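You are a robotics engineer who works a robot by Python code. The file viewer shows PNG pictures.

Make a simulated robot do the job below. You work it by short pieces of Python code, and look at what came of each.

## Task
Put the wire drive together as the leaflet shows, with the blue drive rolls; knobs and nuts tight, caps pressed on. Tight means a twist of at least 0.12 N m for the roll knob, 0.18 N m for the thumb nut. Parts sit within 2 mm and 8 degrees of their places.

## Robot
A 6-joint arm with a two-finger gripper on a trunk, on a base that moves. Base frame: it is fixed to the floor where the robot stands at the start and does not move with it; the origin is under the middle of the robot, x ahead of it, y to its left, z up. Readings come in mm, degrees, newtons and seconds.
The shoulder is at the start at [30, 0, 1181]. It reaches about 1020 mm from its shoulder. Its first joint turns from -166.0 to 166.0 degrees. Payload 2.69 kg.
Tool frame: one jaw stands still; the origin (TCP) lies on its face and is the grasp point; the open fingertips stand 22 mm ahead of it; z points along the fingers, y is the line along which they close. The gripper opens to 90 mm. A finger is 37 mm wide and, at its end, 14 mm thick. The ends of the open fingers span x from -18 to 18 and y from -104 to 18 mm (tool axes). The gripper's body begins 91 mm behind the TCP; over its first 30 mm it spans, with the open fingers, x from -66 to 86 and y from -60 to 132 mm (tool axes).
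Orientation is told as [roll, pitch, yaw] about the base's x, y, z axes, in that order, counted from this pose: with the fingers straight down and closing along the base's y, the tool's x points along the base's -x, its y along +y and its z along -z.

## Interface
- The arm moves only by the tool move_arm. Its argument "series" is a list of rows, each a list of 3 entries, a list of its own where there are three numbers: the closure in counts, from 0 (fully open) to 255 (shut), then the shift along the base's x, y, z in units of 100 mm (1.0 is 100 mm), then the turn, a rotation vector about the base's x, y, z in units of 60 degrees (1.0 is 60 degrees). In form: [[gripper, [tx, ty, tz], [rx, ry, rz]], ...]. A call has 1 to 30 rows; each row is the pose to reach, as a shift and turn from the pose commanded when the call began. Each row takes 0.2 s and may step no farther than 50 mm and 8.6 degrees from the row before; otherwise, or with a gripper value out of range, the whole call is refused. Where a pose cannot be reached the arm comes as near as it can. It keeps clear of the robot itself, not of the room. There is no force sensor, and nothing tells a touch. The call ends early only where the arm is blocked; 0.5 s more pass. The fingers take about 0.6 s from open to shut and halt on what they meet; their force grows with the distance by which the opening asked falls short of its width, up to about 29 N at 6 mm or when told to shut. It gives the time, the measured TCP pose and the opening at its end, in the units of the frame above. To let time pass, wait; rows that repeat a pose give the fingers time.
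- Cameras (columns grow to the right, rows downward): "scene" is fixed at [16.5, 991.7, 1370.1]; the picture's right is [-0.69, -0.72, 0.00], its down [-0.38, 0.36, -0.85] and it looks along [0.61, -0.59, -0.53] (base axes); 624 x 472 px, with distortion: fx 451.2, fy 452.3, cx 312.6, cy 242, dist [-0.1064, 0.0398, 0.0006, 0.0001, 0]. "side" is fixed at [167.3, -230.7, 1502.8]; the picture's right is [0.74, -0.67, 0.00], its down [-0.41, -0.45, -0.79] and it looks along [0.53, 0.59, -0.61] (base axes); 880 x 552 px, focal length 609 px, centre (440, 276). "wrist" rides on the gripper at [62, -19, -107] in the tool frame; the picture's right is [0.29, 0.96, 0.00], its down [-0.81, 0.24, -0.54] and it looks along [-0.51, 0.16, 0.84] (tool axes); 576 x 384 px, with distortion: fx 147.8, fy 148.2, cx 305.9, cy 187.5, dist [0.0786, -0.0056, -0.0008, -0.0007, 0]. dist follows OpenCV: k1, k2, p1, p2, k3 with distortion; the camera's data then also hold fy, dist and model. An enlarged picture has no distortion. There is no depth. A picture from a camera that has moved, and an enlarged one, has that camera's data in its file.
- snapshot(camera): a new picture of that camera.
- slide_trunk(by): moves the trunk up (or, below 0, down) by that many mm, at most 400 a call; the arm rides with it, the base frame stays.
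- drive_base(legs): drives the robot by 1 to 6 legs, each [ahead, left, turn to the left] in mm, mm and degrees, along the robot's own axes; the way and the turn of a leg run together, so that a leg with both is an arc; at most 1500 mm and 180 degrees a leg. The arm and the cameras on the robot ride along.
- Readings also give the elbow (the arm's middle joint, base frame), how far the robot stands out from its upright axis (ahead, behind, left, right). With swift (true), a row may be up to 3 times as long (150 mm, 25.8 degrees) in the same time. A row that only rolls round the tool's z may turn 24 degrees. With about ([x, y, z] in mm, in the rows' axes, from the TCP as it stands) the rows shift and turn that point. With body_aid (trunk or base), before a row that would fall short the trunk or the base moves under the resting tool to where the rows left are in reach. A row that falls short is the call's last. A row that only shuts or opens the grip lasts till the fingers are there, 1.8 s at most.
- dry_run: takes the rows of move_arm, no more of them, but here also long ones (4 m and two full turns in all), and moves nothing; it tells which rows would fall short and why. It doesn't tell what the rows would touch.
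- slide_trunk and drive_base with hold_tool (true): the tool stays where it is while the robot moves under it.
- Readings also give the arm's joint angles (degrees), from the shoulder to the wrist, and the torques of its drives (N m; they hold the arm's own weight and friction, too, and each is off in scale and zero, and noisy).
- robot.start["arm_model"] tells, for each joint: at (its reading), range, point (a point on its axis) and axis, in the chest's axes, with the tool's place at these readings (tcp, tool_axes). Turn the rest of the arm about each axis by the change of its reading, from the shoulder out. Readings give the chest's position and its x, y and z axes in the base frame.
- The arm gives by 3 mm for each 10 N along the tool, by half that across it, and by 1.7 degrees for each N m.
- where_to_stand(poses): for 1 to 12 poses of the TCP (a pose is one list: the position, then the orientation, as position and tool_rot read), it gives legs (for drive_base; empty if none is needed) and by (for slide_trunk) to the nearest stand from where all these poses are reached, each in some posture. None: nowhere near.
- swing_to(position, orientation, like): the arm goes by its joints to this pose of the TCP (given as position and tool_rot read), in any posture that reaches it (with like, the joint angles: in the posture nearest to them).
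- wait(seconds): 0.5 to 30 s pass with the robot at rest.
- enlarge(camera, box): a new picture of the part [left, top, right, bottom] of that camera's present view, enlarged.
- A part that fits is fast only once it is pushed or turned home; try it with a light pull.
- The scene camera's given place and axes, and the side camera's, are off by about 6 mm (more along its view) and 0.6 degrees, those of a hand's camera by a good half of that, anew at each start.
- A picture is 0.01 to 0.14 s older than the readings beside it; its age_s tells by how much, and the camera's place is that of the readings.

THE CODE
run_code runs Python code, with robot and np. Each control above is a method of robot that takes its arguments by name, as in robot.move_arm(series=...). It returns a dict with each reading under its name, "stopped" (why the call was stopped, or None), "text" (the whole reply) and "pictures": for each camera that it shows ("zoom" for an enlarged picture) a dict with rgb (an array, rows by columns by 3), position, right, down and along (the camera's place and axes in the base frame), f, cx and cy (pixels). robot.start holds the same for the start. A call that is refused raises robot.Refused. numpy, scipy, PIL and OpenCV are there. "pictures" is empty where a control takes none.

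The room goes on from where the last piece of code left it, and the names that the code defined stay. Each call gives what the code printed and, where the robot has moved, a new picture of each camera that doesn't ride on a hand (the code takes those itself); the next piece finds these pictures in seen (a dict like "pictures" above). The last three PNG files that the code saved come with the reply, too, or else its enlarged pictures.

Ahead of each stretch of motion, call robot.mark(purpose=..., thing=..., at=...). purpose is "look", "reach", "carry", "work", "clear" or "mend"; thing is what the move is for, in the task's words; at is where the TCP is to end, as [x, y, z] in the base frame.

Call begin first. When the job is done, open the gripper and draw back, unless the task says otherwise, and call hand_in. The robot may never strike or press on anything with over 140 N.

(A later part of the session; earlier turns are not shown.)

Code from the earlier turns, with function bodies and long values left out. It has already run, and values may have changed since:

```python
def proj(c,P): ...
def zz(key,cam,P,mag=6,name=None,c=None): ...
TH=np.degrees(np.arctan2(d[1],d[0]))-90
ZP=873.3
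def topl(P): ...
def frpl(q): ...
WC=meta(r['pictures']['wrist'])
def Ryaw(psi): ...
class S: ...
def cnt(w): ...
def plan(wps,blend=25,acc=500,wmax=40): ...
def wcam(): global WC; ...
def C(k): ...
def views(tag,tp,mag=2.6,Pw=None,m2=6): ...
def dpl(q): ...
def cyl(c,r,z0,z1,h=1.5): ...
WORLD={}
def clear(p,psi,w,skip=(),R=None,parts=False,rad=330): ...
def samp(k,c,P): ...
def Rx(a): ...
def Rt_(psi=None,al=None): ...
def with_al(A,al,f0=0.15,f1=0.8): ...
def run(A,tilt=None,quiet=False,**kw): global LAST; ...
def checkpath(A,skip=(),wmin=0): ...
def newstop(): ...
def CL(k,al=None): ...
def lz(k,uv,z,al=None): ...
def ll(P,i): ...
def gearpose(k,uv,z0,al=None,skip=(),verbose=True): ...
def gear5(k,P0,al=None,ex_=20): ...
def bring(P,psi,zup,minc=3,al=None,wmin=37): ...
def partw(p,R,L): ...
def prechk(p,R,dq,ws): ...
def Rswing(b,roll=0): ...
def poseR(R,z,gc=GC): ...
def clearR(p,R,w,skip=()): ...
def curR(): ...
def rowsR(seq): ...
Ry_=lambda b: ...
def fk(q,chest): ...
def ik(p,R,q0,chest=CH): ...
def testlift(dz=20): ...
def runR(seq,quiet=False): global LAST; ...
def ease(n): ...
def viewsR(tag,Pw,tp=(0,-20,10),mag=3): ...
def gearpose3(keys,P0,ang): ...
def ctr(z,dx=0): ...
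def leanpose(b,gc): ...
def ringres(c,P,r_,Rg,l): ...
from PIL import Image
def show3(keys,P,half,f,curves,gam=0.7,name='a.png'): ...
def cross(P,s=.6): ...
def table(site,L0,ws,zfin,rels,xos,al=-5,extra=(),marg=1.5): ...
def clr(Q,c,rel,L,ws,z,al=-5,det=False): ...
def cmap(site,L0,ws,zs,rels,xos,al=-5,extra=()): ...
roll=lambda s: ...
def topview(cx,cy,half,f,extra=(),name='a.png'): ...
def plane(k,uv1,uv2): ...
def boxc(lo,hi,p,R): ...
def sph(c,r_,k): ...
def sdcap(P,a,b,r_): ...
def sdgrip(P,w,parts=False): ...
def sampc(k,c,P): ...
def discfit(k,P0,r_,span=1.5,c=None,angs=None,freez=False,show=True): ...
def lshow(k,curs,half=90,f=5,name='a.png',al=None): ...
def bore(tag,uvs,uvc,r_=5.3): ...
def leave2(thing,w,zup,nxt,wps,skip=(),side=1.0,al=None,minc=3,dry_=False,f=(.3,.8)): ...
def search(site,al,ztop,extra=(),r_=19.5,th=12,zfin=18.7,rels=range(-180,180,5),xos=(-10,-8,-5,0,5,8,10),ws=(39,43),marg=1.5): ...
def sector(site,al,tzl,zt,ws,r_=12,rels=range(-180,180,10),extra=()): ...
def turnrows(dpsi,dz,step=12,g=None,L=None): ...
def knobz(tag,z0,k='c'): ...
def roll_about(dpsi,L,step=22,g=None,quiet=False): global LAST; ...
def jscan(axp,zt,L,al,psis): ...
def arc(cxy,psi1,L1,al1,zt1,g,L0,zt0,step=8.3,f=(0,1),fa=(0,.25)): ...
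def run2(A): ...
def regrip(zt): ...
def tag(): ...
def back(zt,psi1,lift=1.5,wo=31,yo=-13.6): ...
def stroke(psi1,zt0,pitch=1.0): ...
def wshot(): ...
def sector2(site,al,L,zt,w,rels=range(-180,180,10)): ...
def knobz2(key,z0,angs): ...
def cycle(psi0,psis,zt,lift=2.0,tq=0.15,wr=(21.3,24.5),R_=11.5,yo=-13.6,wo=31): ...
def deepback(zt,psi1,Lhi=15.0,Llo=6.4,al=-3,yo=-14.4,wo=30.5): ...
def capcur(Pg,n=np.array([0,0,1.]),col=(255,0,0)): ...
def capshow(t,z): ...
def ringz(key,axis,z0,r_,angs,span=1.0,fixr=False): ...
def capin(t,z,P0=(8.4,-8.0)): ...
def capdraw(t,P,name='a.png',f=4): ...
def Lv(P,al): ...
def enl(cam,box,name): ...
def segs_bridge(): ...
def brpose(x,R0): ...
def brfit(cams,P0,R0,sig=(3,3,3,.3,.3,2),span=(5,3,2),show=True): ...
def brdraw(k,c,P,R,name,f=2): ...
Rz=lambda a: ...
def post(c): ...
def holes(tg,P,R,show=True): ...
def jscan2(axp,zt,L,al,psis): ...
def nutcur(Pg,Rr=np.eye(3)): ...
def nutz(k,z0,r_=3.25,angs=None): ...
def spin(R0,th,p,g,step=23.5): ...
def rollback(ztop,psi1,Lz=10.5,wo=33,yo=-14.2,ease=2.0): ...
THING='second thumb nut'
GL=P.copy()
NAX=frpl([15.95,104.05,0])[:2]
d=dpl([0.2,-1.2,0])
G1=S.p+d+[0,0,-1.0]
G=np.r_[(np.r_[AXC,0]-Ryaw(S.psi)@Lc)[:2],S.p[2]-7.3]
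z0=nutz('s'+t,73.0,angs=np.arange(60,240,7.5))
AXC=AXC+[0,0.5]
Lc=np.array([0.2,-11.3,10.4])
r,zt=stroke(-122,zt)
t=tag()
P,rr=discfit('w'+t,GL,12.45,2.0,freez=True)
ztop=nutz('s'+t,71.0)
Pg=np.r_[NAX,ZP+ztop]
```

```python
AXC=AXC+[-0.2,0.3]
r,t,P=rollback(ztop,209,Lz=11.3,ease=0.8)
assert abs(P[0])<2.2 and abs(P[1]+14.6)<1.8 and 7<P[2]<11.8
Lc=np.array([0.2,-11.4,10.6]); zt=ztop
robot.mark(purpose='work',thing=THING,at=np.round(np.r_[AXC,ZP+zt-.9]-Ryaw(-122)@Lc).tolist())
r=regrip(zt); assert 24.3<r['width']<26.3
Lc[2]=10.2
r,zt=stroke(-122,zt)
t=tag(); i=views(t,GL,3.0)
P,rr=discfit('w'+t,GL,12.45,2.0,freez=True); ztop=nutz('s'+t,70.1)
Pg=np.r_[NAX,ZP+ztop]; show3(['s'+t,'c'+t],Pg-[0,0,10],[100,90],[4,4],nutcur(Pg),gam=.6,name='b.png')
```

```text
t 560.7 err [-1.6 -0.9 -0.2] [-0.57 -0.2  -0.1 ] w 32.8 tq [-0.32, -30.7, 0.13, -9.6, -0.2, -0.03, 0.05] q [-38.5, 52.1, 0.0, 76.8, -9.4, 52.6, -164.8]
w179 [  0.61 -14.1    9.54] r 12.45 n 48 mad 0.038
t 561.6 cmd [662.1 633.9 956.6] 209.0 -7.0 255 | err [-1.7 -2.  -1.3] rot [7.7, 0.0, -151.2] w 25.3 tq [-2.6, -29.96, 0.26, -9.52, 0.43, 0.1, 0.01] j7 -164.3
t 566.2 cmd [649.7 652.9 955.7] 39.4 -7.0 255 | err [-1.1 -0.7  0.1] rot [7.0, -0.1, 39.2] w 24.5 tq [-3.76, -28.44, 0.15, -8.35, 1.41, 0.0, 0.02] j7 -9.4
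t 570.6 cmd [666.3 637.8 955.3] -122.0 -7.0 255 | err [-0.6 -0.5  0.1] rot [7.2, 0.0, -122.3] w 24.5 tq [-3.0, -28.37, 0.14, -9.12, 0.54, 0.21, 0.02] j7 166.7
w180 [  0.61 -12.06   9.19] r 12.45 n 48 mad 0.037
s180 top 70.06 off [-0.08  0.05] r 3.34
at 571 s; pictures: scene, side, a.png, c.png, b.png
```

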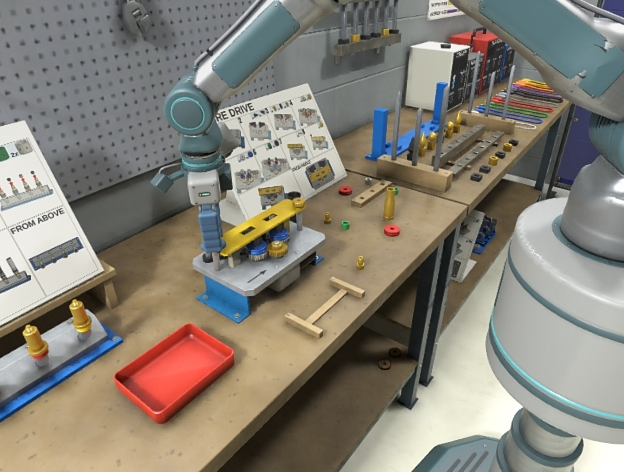

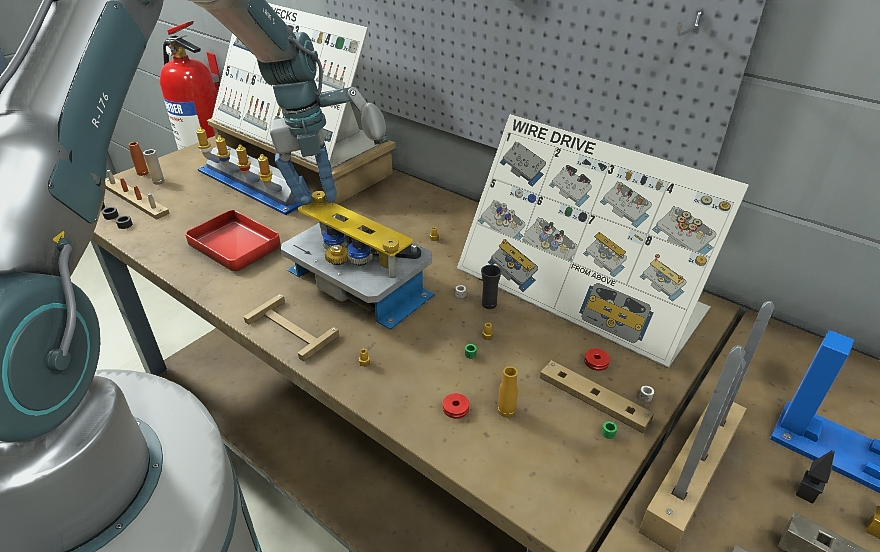

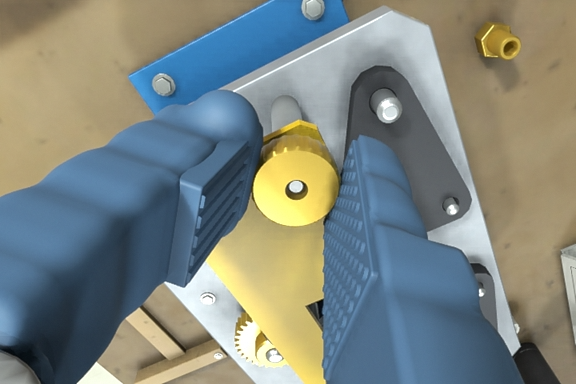

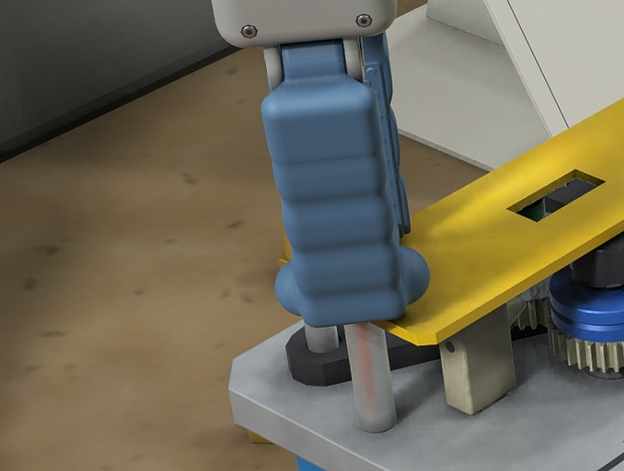

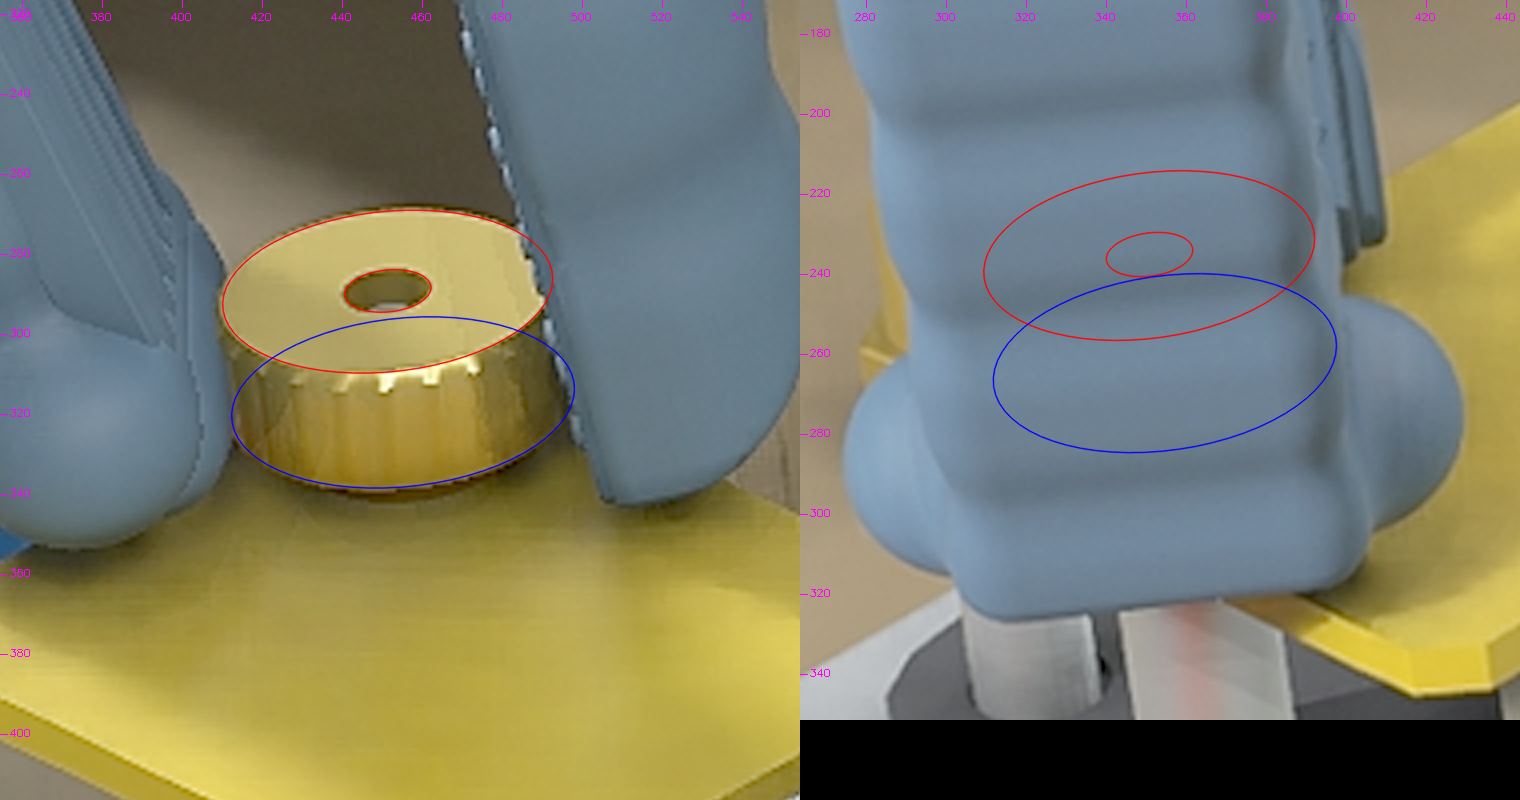

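```python
AXC=AXC+[0.45,-0.6]
r,t,P=rollback(ztop,209,Lz=11.4,ease=1.2)
assert abs(P[0])<2.2 and abs(P[1]+14.6)<1.8 and 7.5<P[2]<11.8
Lc=np.array([0.2,-11.4,10.5]); zt=ztop
robot.mark(purpose='work',thing=THING,at=np.round(np.r_[AXC,ZP+zt-.3]-Ryaw(75)@Lc).tolist())
r=regrip(zt); assert 24.3<r['width']<26.3
Lc[2]=10.0
for ps in (90,78,66):
    r,zt=stroke(ps,zt)
    t=tag(); zz('s'+t,'side',np.r_[NAX,ZP+70],6,'b.png')
    if r['joint torques'][6]>0.25 or r['width']<24: print('torque high or grip lost'); break
tA=t
t=tag(); i=views(t,GL,3.0)
P,rr=discfit('w'+t,GL,12.45,2.0,freez=True); ztop=nutz('s'+t,69.8)
Pg=np.r_[NAX,ZP+ztop]; show3(['s'+str(int(tA)-1),'s'+t],Pg-[0,0,5],[70,70],[5,5],[],gam=.6,name='b.png')
```

```text
t 575.9 err [-3.3 -1.8 -1. ] [-0.4  -0.11 -0.2 ] w 32.7 tq [-0.42, -30.42, 0.17, -10.1, -0.15, 0.12, 0.02] q [-38.3, 52.1, 0.0, 76.9, -9.2, 52.5, -165.0]
w181 [  1.26 -15.73   9.59] r 12.45 n 48 mad 0.02
t 576.6 cmd [662.5 633.3 955.6] 209.0 -7.0 255 | err [-1.3 -0.5 -1.5] rot [7.5, -0.2, -151.2] w 25.8 tq [1.42, -30.57, 0.07, -9.06, -0.67, 0.27, 0.01] j7 -164.7
t 580.1 cmd [645.8 643.6 954.8] 90.0 -7.0 255 | err [-2.5 -2.3 -2.2] rot [7.4, 0.1, 90.2] w 24.4 tq [-1.11, -29.29, 0.21, -7.88, 0.67, 0.57, 0.03] j7 -57.1
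t 581.2 cmd [646.1 646.  954.7] 78.0 -7.0 255 | err [-1.4 -1.5  0.6] rot [7.3, -0.2, 78.3] w 24.4 tq [-1.81, -29.08, 0.08, -8.8, 0.87, 0.75, 0.31] j7 -46.5
torque high or grip lost
w184 [  0.54 -12.16   9.03] r 12.45 n 48 mad 0.04
s184 top 69.77 off [-0.07  0.04] r 3.34
at 581 s; pictures: scene, side, a.png, c.png, b.png
```

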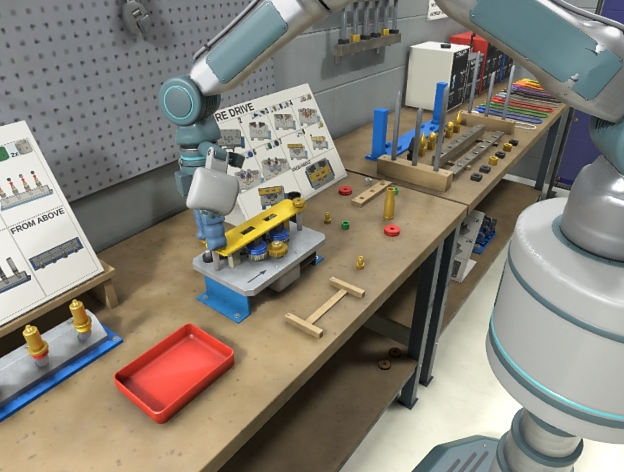

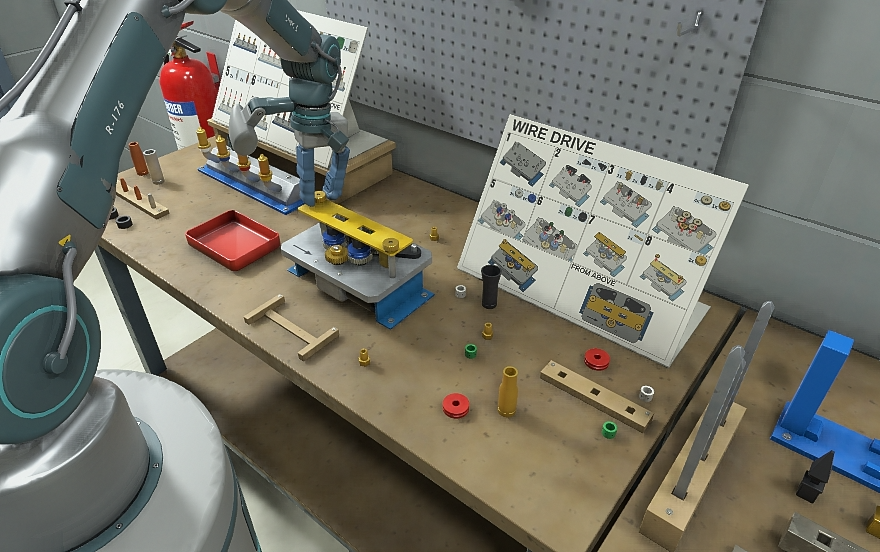

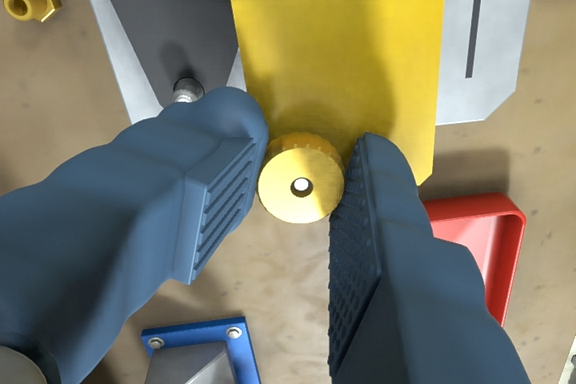

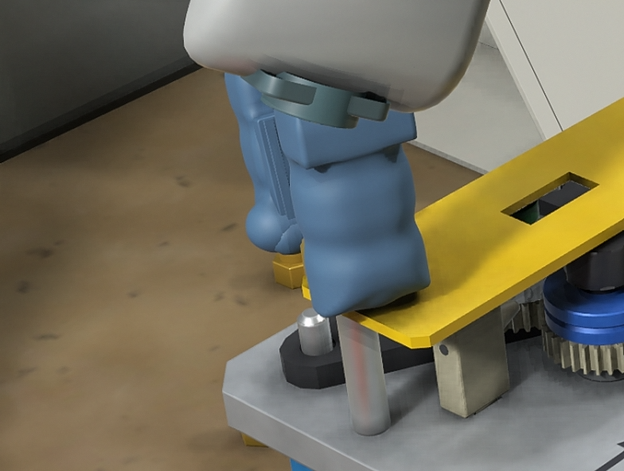

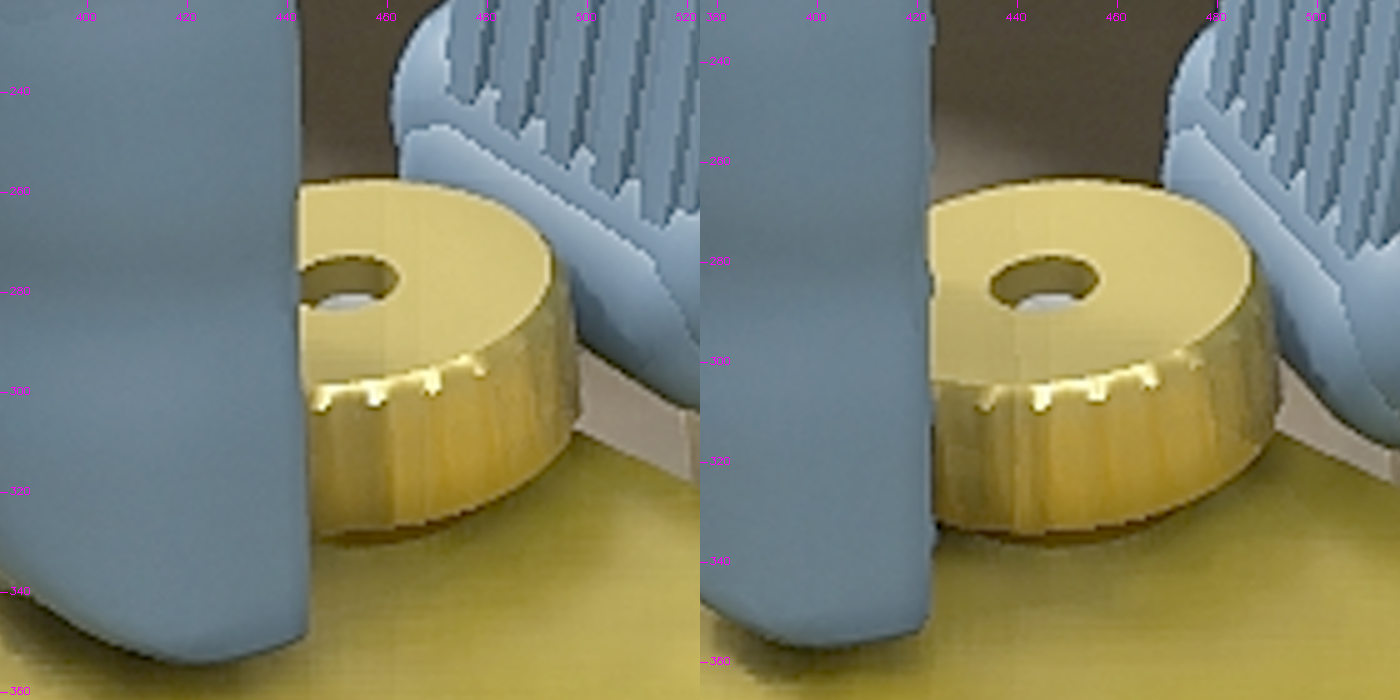

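```python
robot.mark(purpose='work',thing=THING,at=np.round(np.r_[AXC,ZP+zt]-Ryaw(69)@Lc).tolist())
tA=t
r,zt=stroke(69,zt)
t=tag(); i=views(t,GL,3.0)
P,rr=discfit('w'+t,GL,12.45,2.0,freez=True); ztop=nutz('s'+t,69.8)
show3(['s'+tA,'s'+t],Pg-[0,0,5],[70,70],[5,5],[],gam=.6,name='b.png')
```

```text
t 582.3 cmd [646.6 647.7 954.7] 69.0 -7.0 255 | err [-1.7  0.4  0.7] rot [7.1, 0.0, 69.3] w 25.7 tq [-0.93, -28.89, 0.13, -7.93, 0.78, 0.87, 0.32] j7 -38.0
w185 [  0.97 -12.39   9.23] r 12.45 n 48 mad 0.04
s185 top 69.76 off [-0.07  0.04] r 3.34
at 582 s; pictures: scene, side, a.png, c.png, b.png
```

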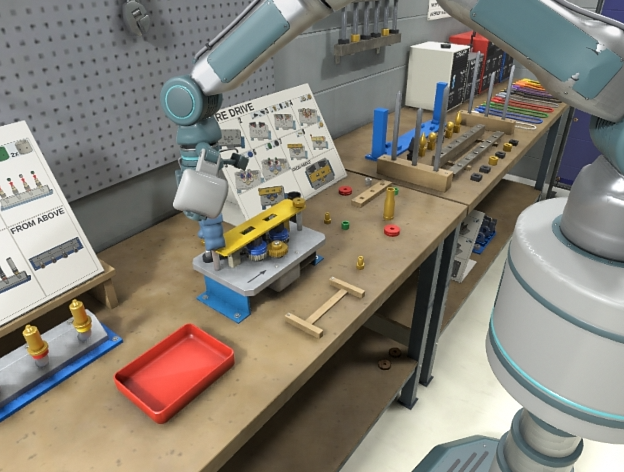

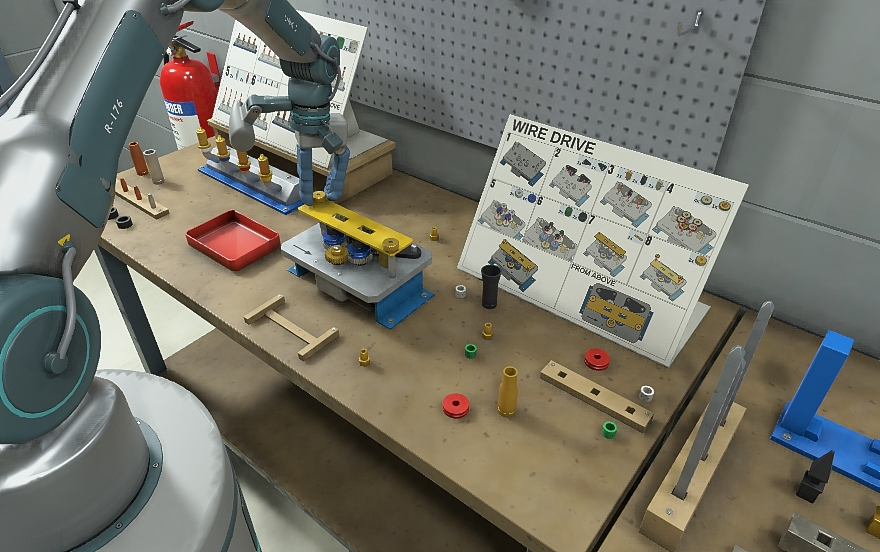

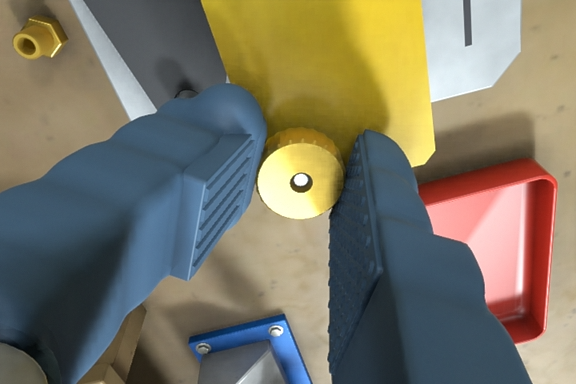

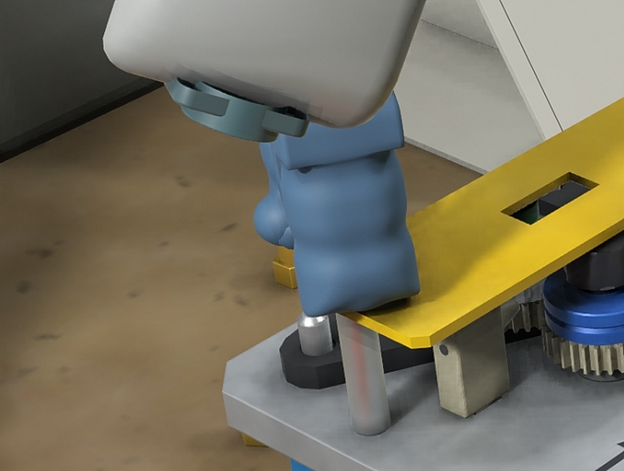

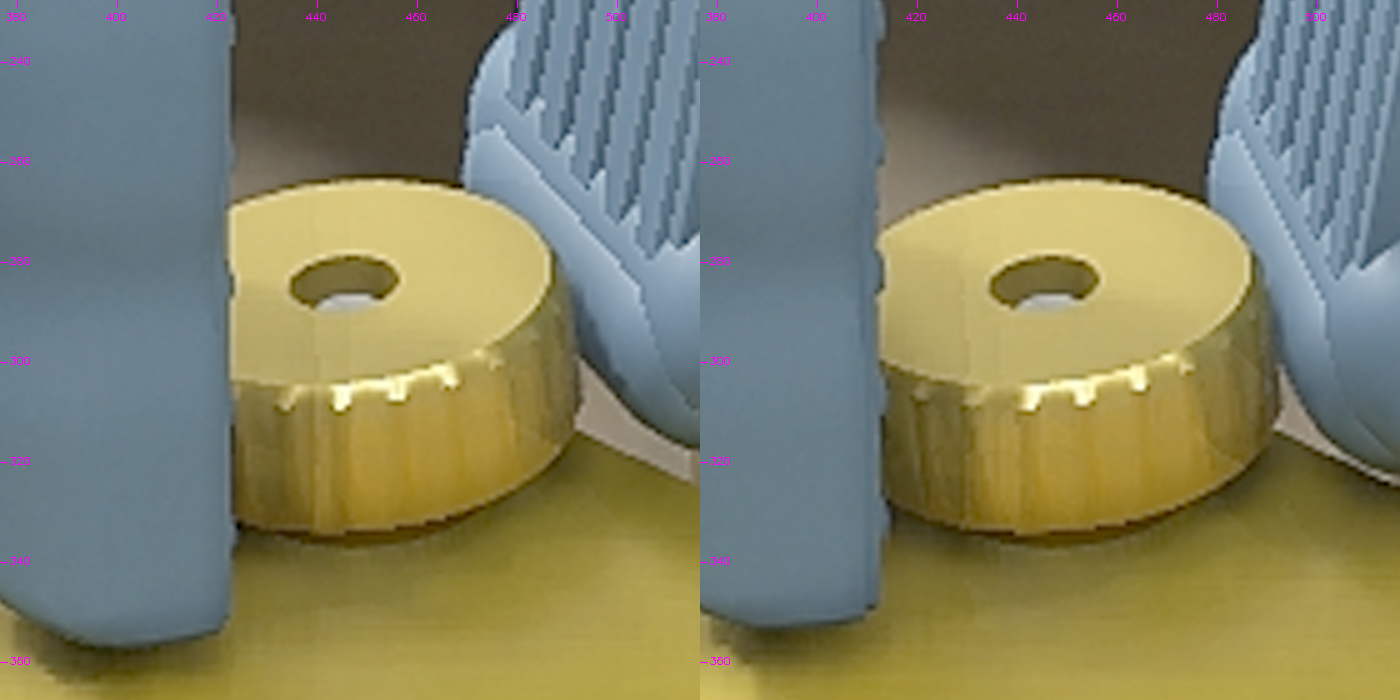

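```python
WORLD['on_nL']=cyl(np.r_[NAX,0],13,ZP+56,ZP+69.8)
g=cnt(34); g0=S.g; S.g=g; p0=S.p.copy(); S.p=p0+[0,0,1.2]; up=S.p+Ryaw(S.psi)@[0,2.8,0]
END=np.array([555,575,1060.])
A=plan([(up+[0,0,5],S.psi,g,50,2.5),([up[0],up[1],1010],S.psi,g,200,28),(END,S.psi,0,200)]); A=with_al(A,0,.35,.95); S.p=p0; S.g=g0
print(checkpath(A,skip=('on_nL','on_br','pins')),[clear(a[:3],a[3],90*(1-a[4]/255),R=Rt_(a[3],a[5]))[0][:2] for a in A])
robot.mark(purpose='clear',thing=THING,at=END.tolist())
run([np.r_[S.p,S.psi,g]],quiet=True)
r=run(A)
zz('sF','side',frpl([0,0,35]),5,'a.png'); zz('cF','scene',frpl([0,0,35]),5,'b.png')
i=newstop(); wcam(); zz('wF','wrist',frpl([0,0,35]),1.8,'c.png',c=WC)
```

```text
path 7 rows [(25.4, 'gL', 0, [645.0, 648.0, 959.0, 69.0]), (99,)]
25.4 [(1.7, 'on_nL'), (20.3, 'on_nL'), (99, ''), (99, ''), (99, ''), (99, ''), (99, '')]
t 584.9 cmd [ 555.  575. 1060.] 69.0 0.0 0 | err [-1.6 -0.2 -0.3] rot [0.2, -0.2, 68.9] w 89.5 tq [-0.04, -22.46, 0.2, -9.75, 0.15, 0.02, -0.04] j7 -31.8
at 585 s; pictures: scene, side, a.png, b.png, c.png
```

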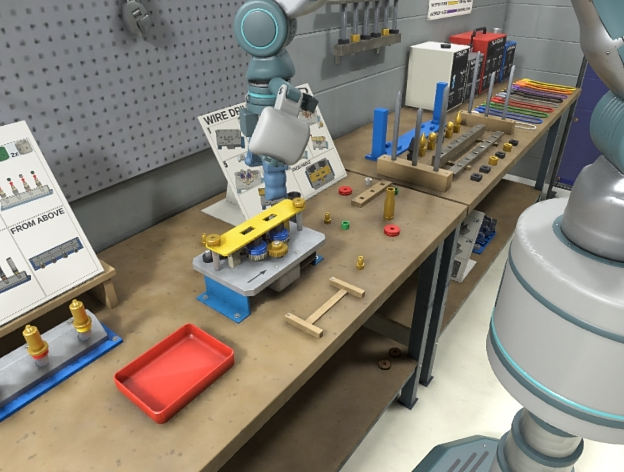

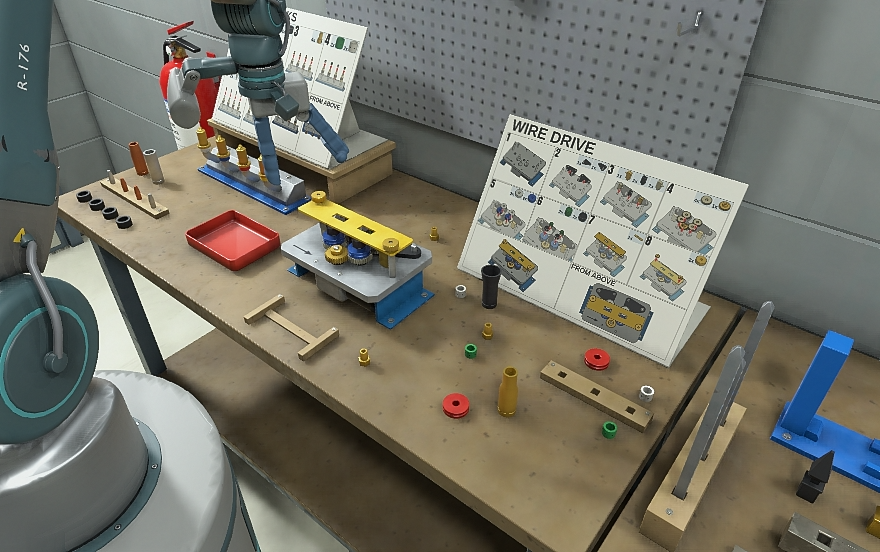

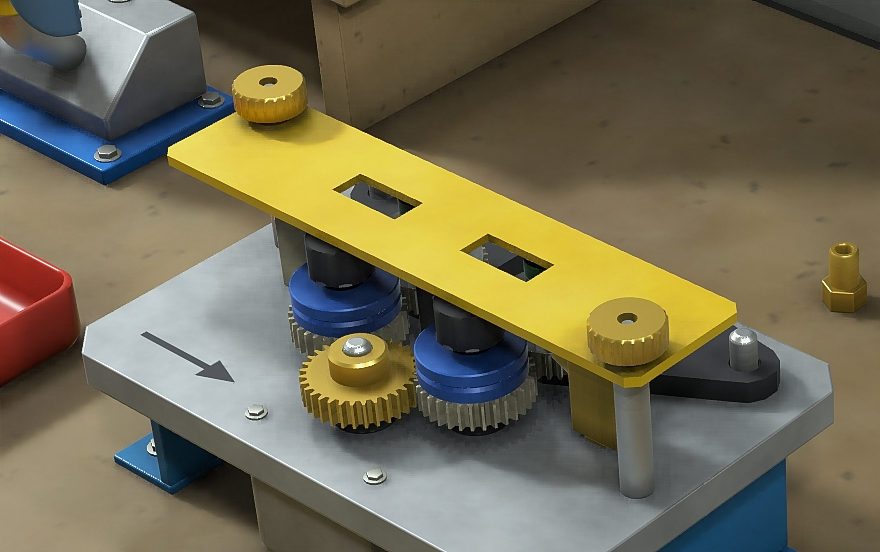

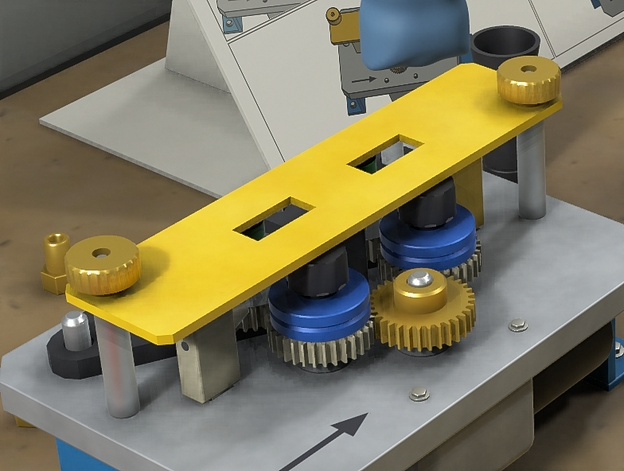

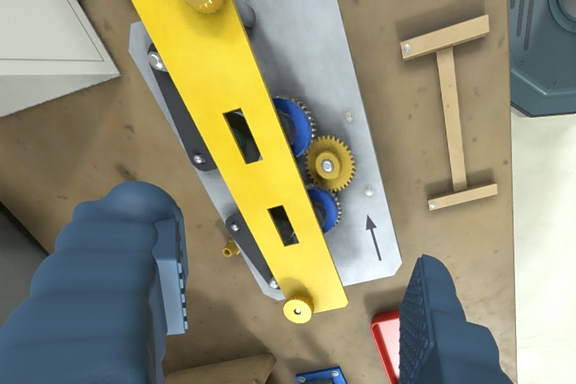

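```python
Pw,Rw,xw=brfit([('sF',C('sF')),('cF',C('cF'))],frpl([0,0,56.2]),Rz(TH),sig=(3,3,3,2,2,2),span=(5,3,2)); print(topl(Pw).round(2))
for c in [(15.95,104.05),(-16,-103.95)]:
    P0=frpl([*c,69.8]); bore('F',proj(C('sF'),P0)[0],proj(C('cF'),P0)[0],3.3)
s0=robot.start['pictures']['side']['rgb']; s1=robot.snapshot(camera='side')['pictures']['side']['rgb']
Image.fromarray(np.vstack([s0,s1])).save('a.png')
enl('side',[495,125,665,232],'b.png'); enl('side',[600,160,750,254],'c.png')
```

```text
bridge [ 6.5600e+02  5.3743e+02  9.3110e+02 -2.0000e-02 -2.0000e-02  8.0000e-02] n [99, 88] mad 0.31
[ 0.23  0.27 56.06]
bore [ 15.95 104.05  69.8 ] [ 16.07 104.24  69.88] [0.18 0.18]
bore [ -16.   -103.95   69.8 ] [ -15.97 -103.74   69.95] [0.18 0.18]
at 585 s; pictures: a.png, b.png, c.png
```

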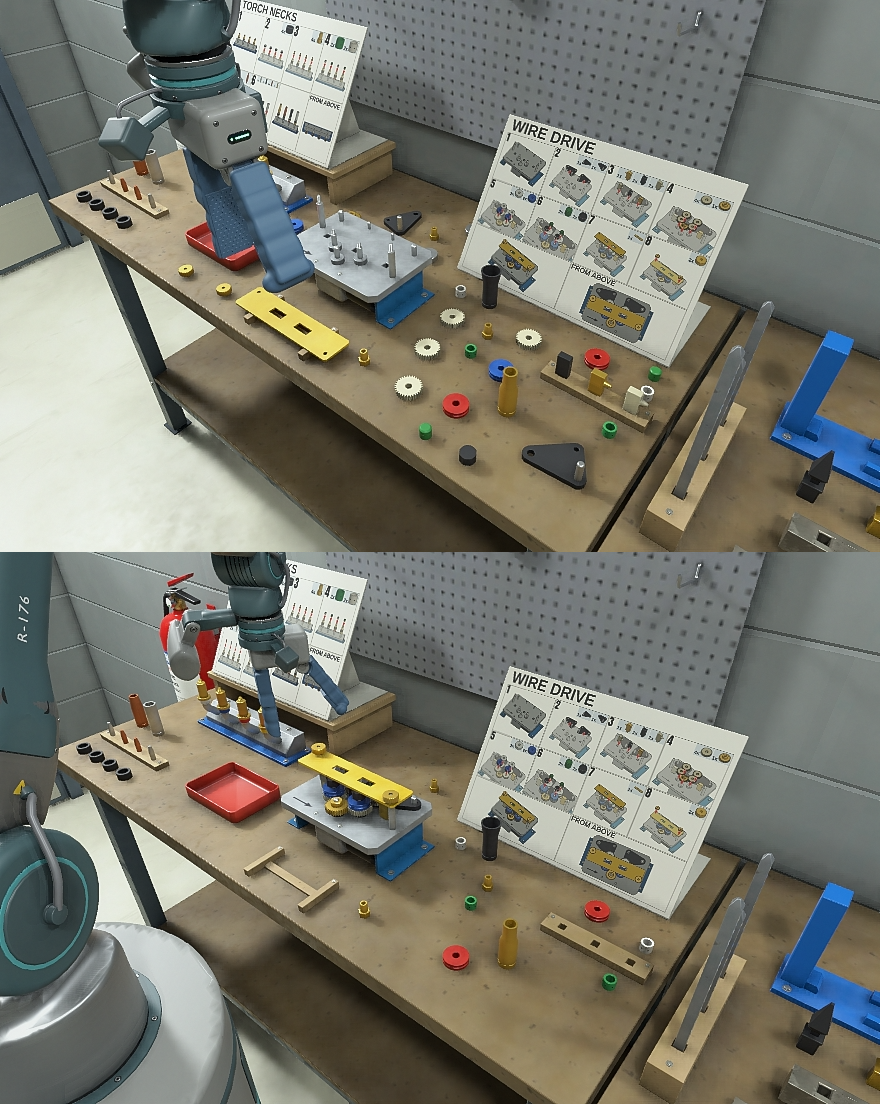

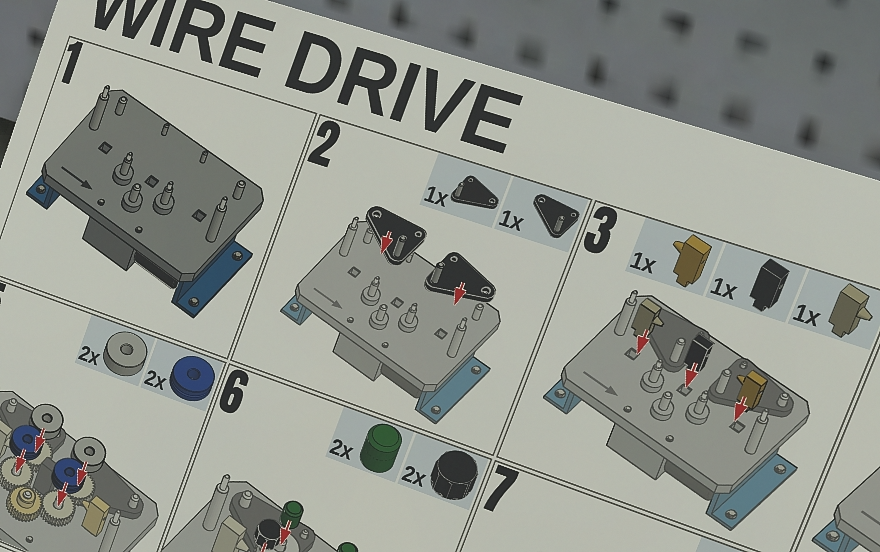

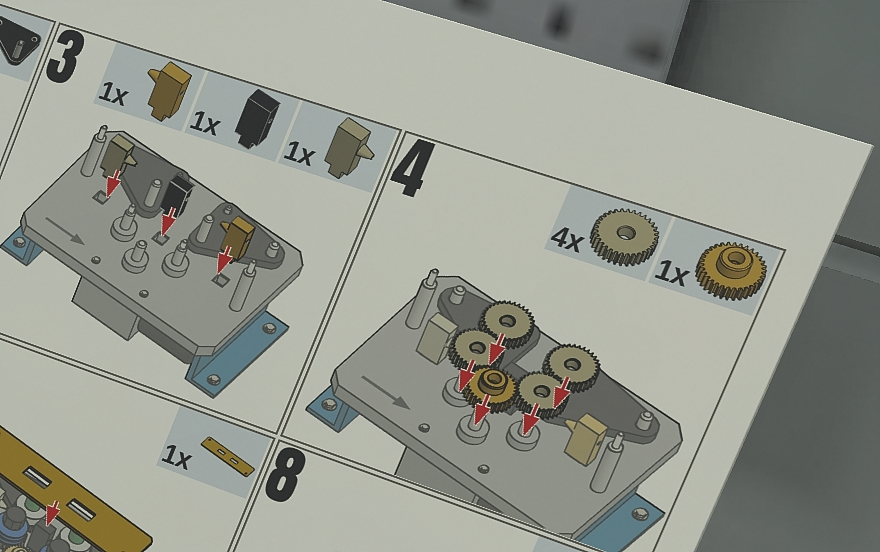

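Request:
hand_in()

```text
Handed in.
```

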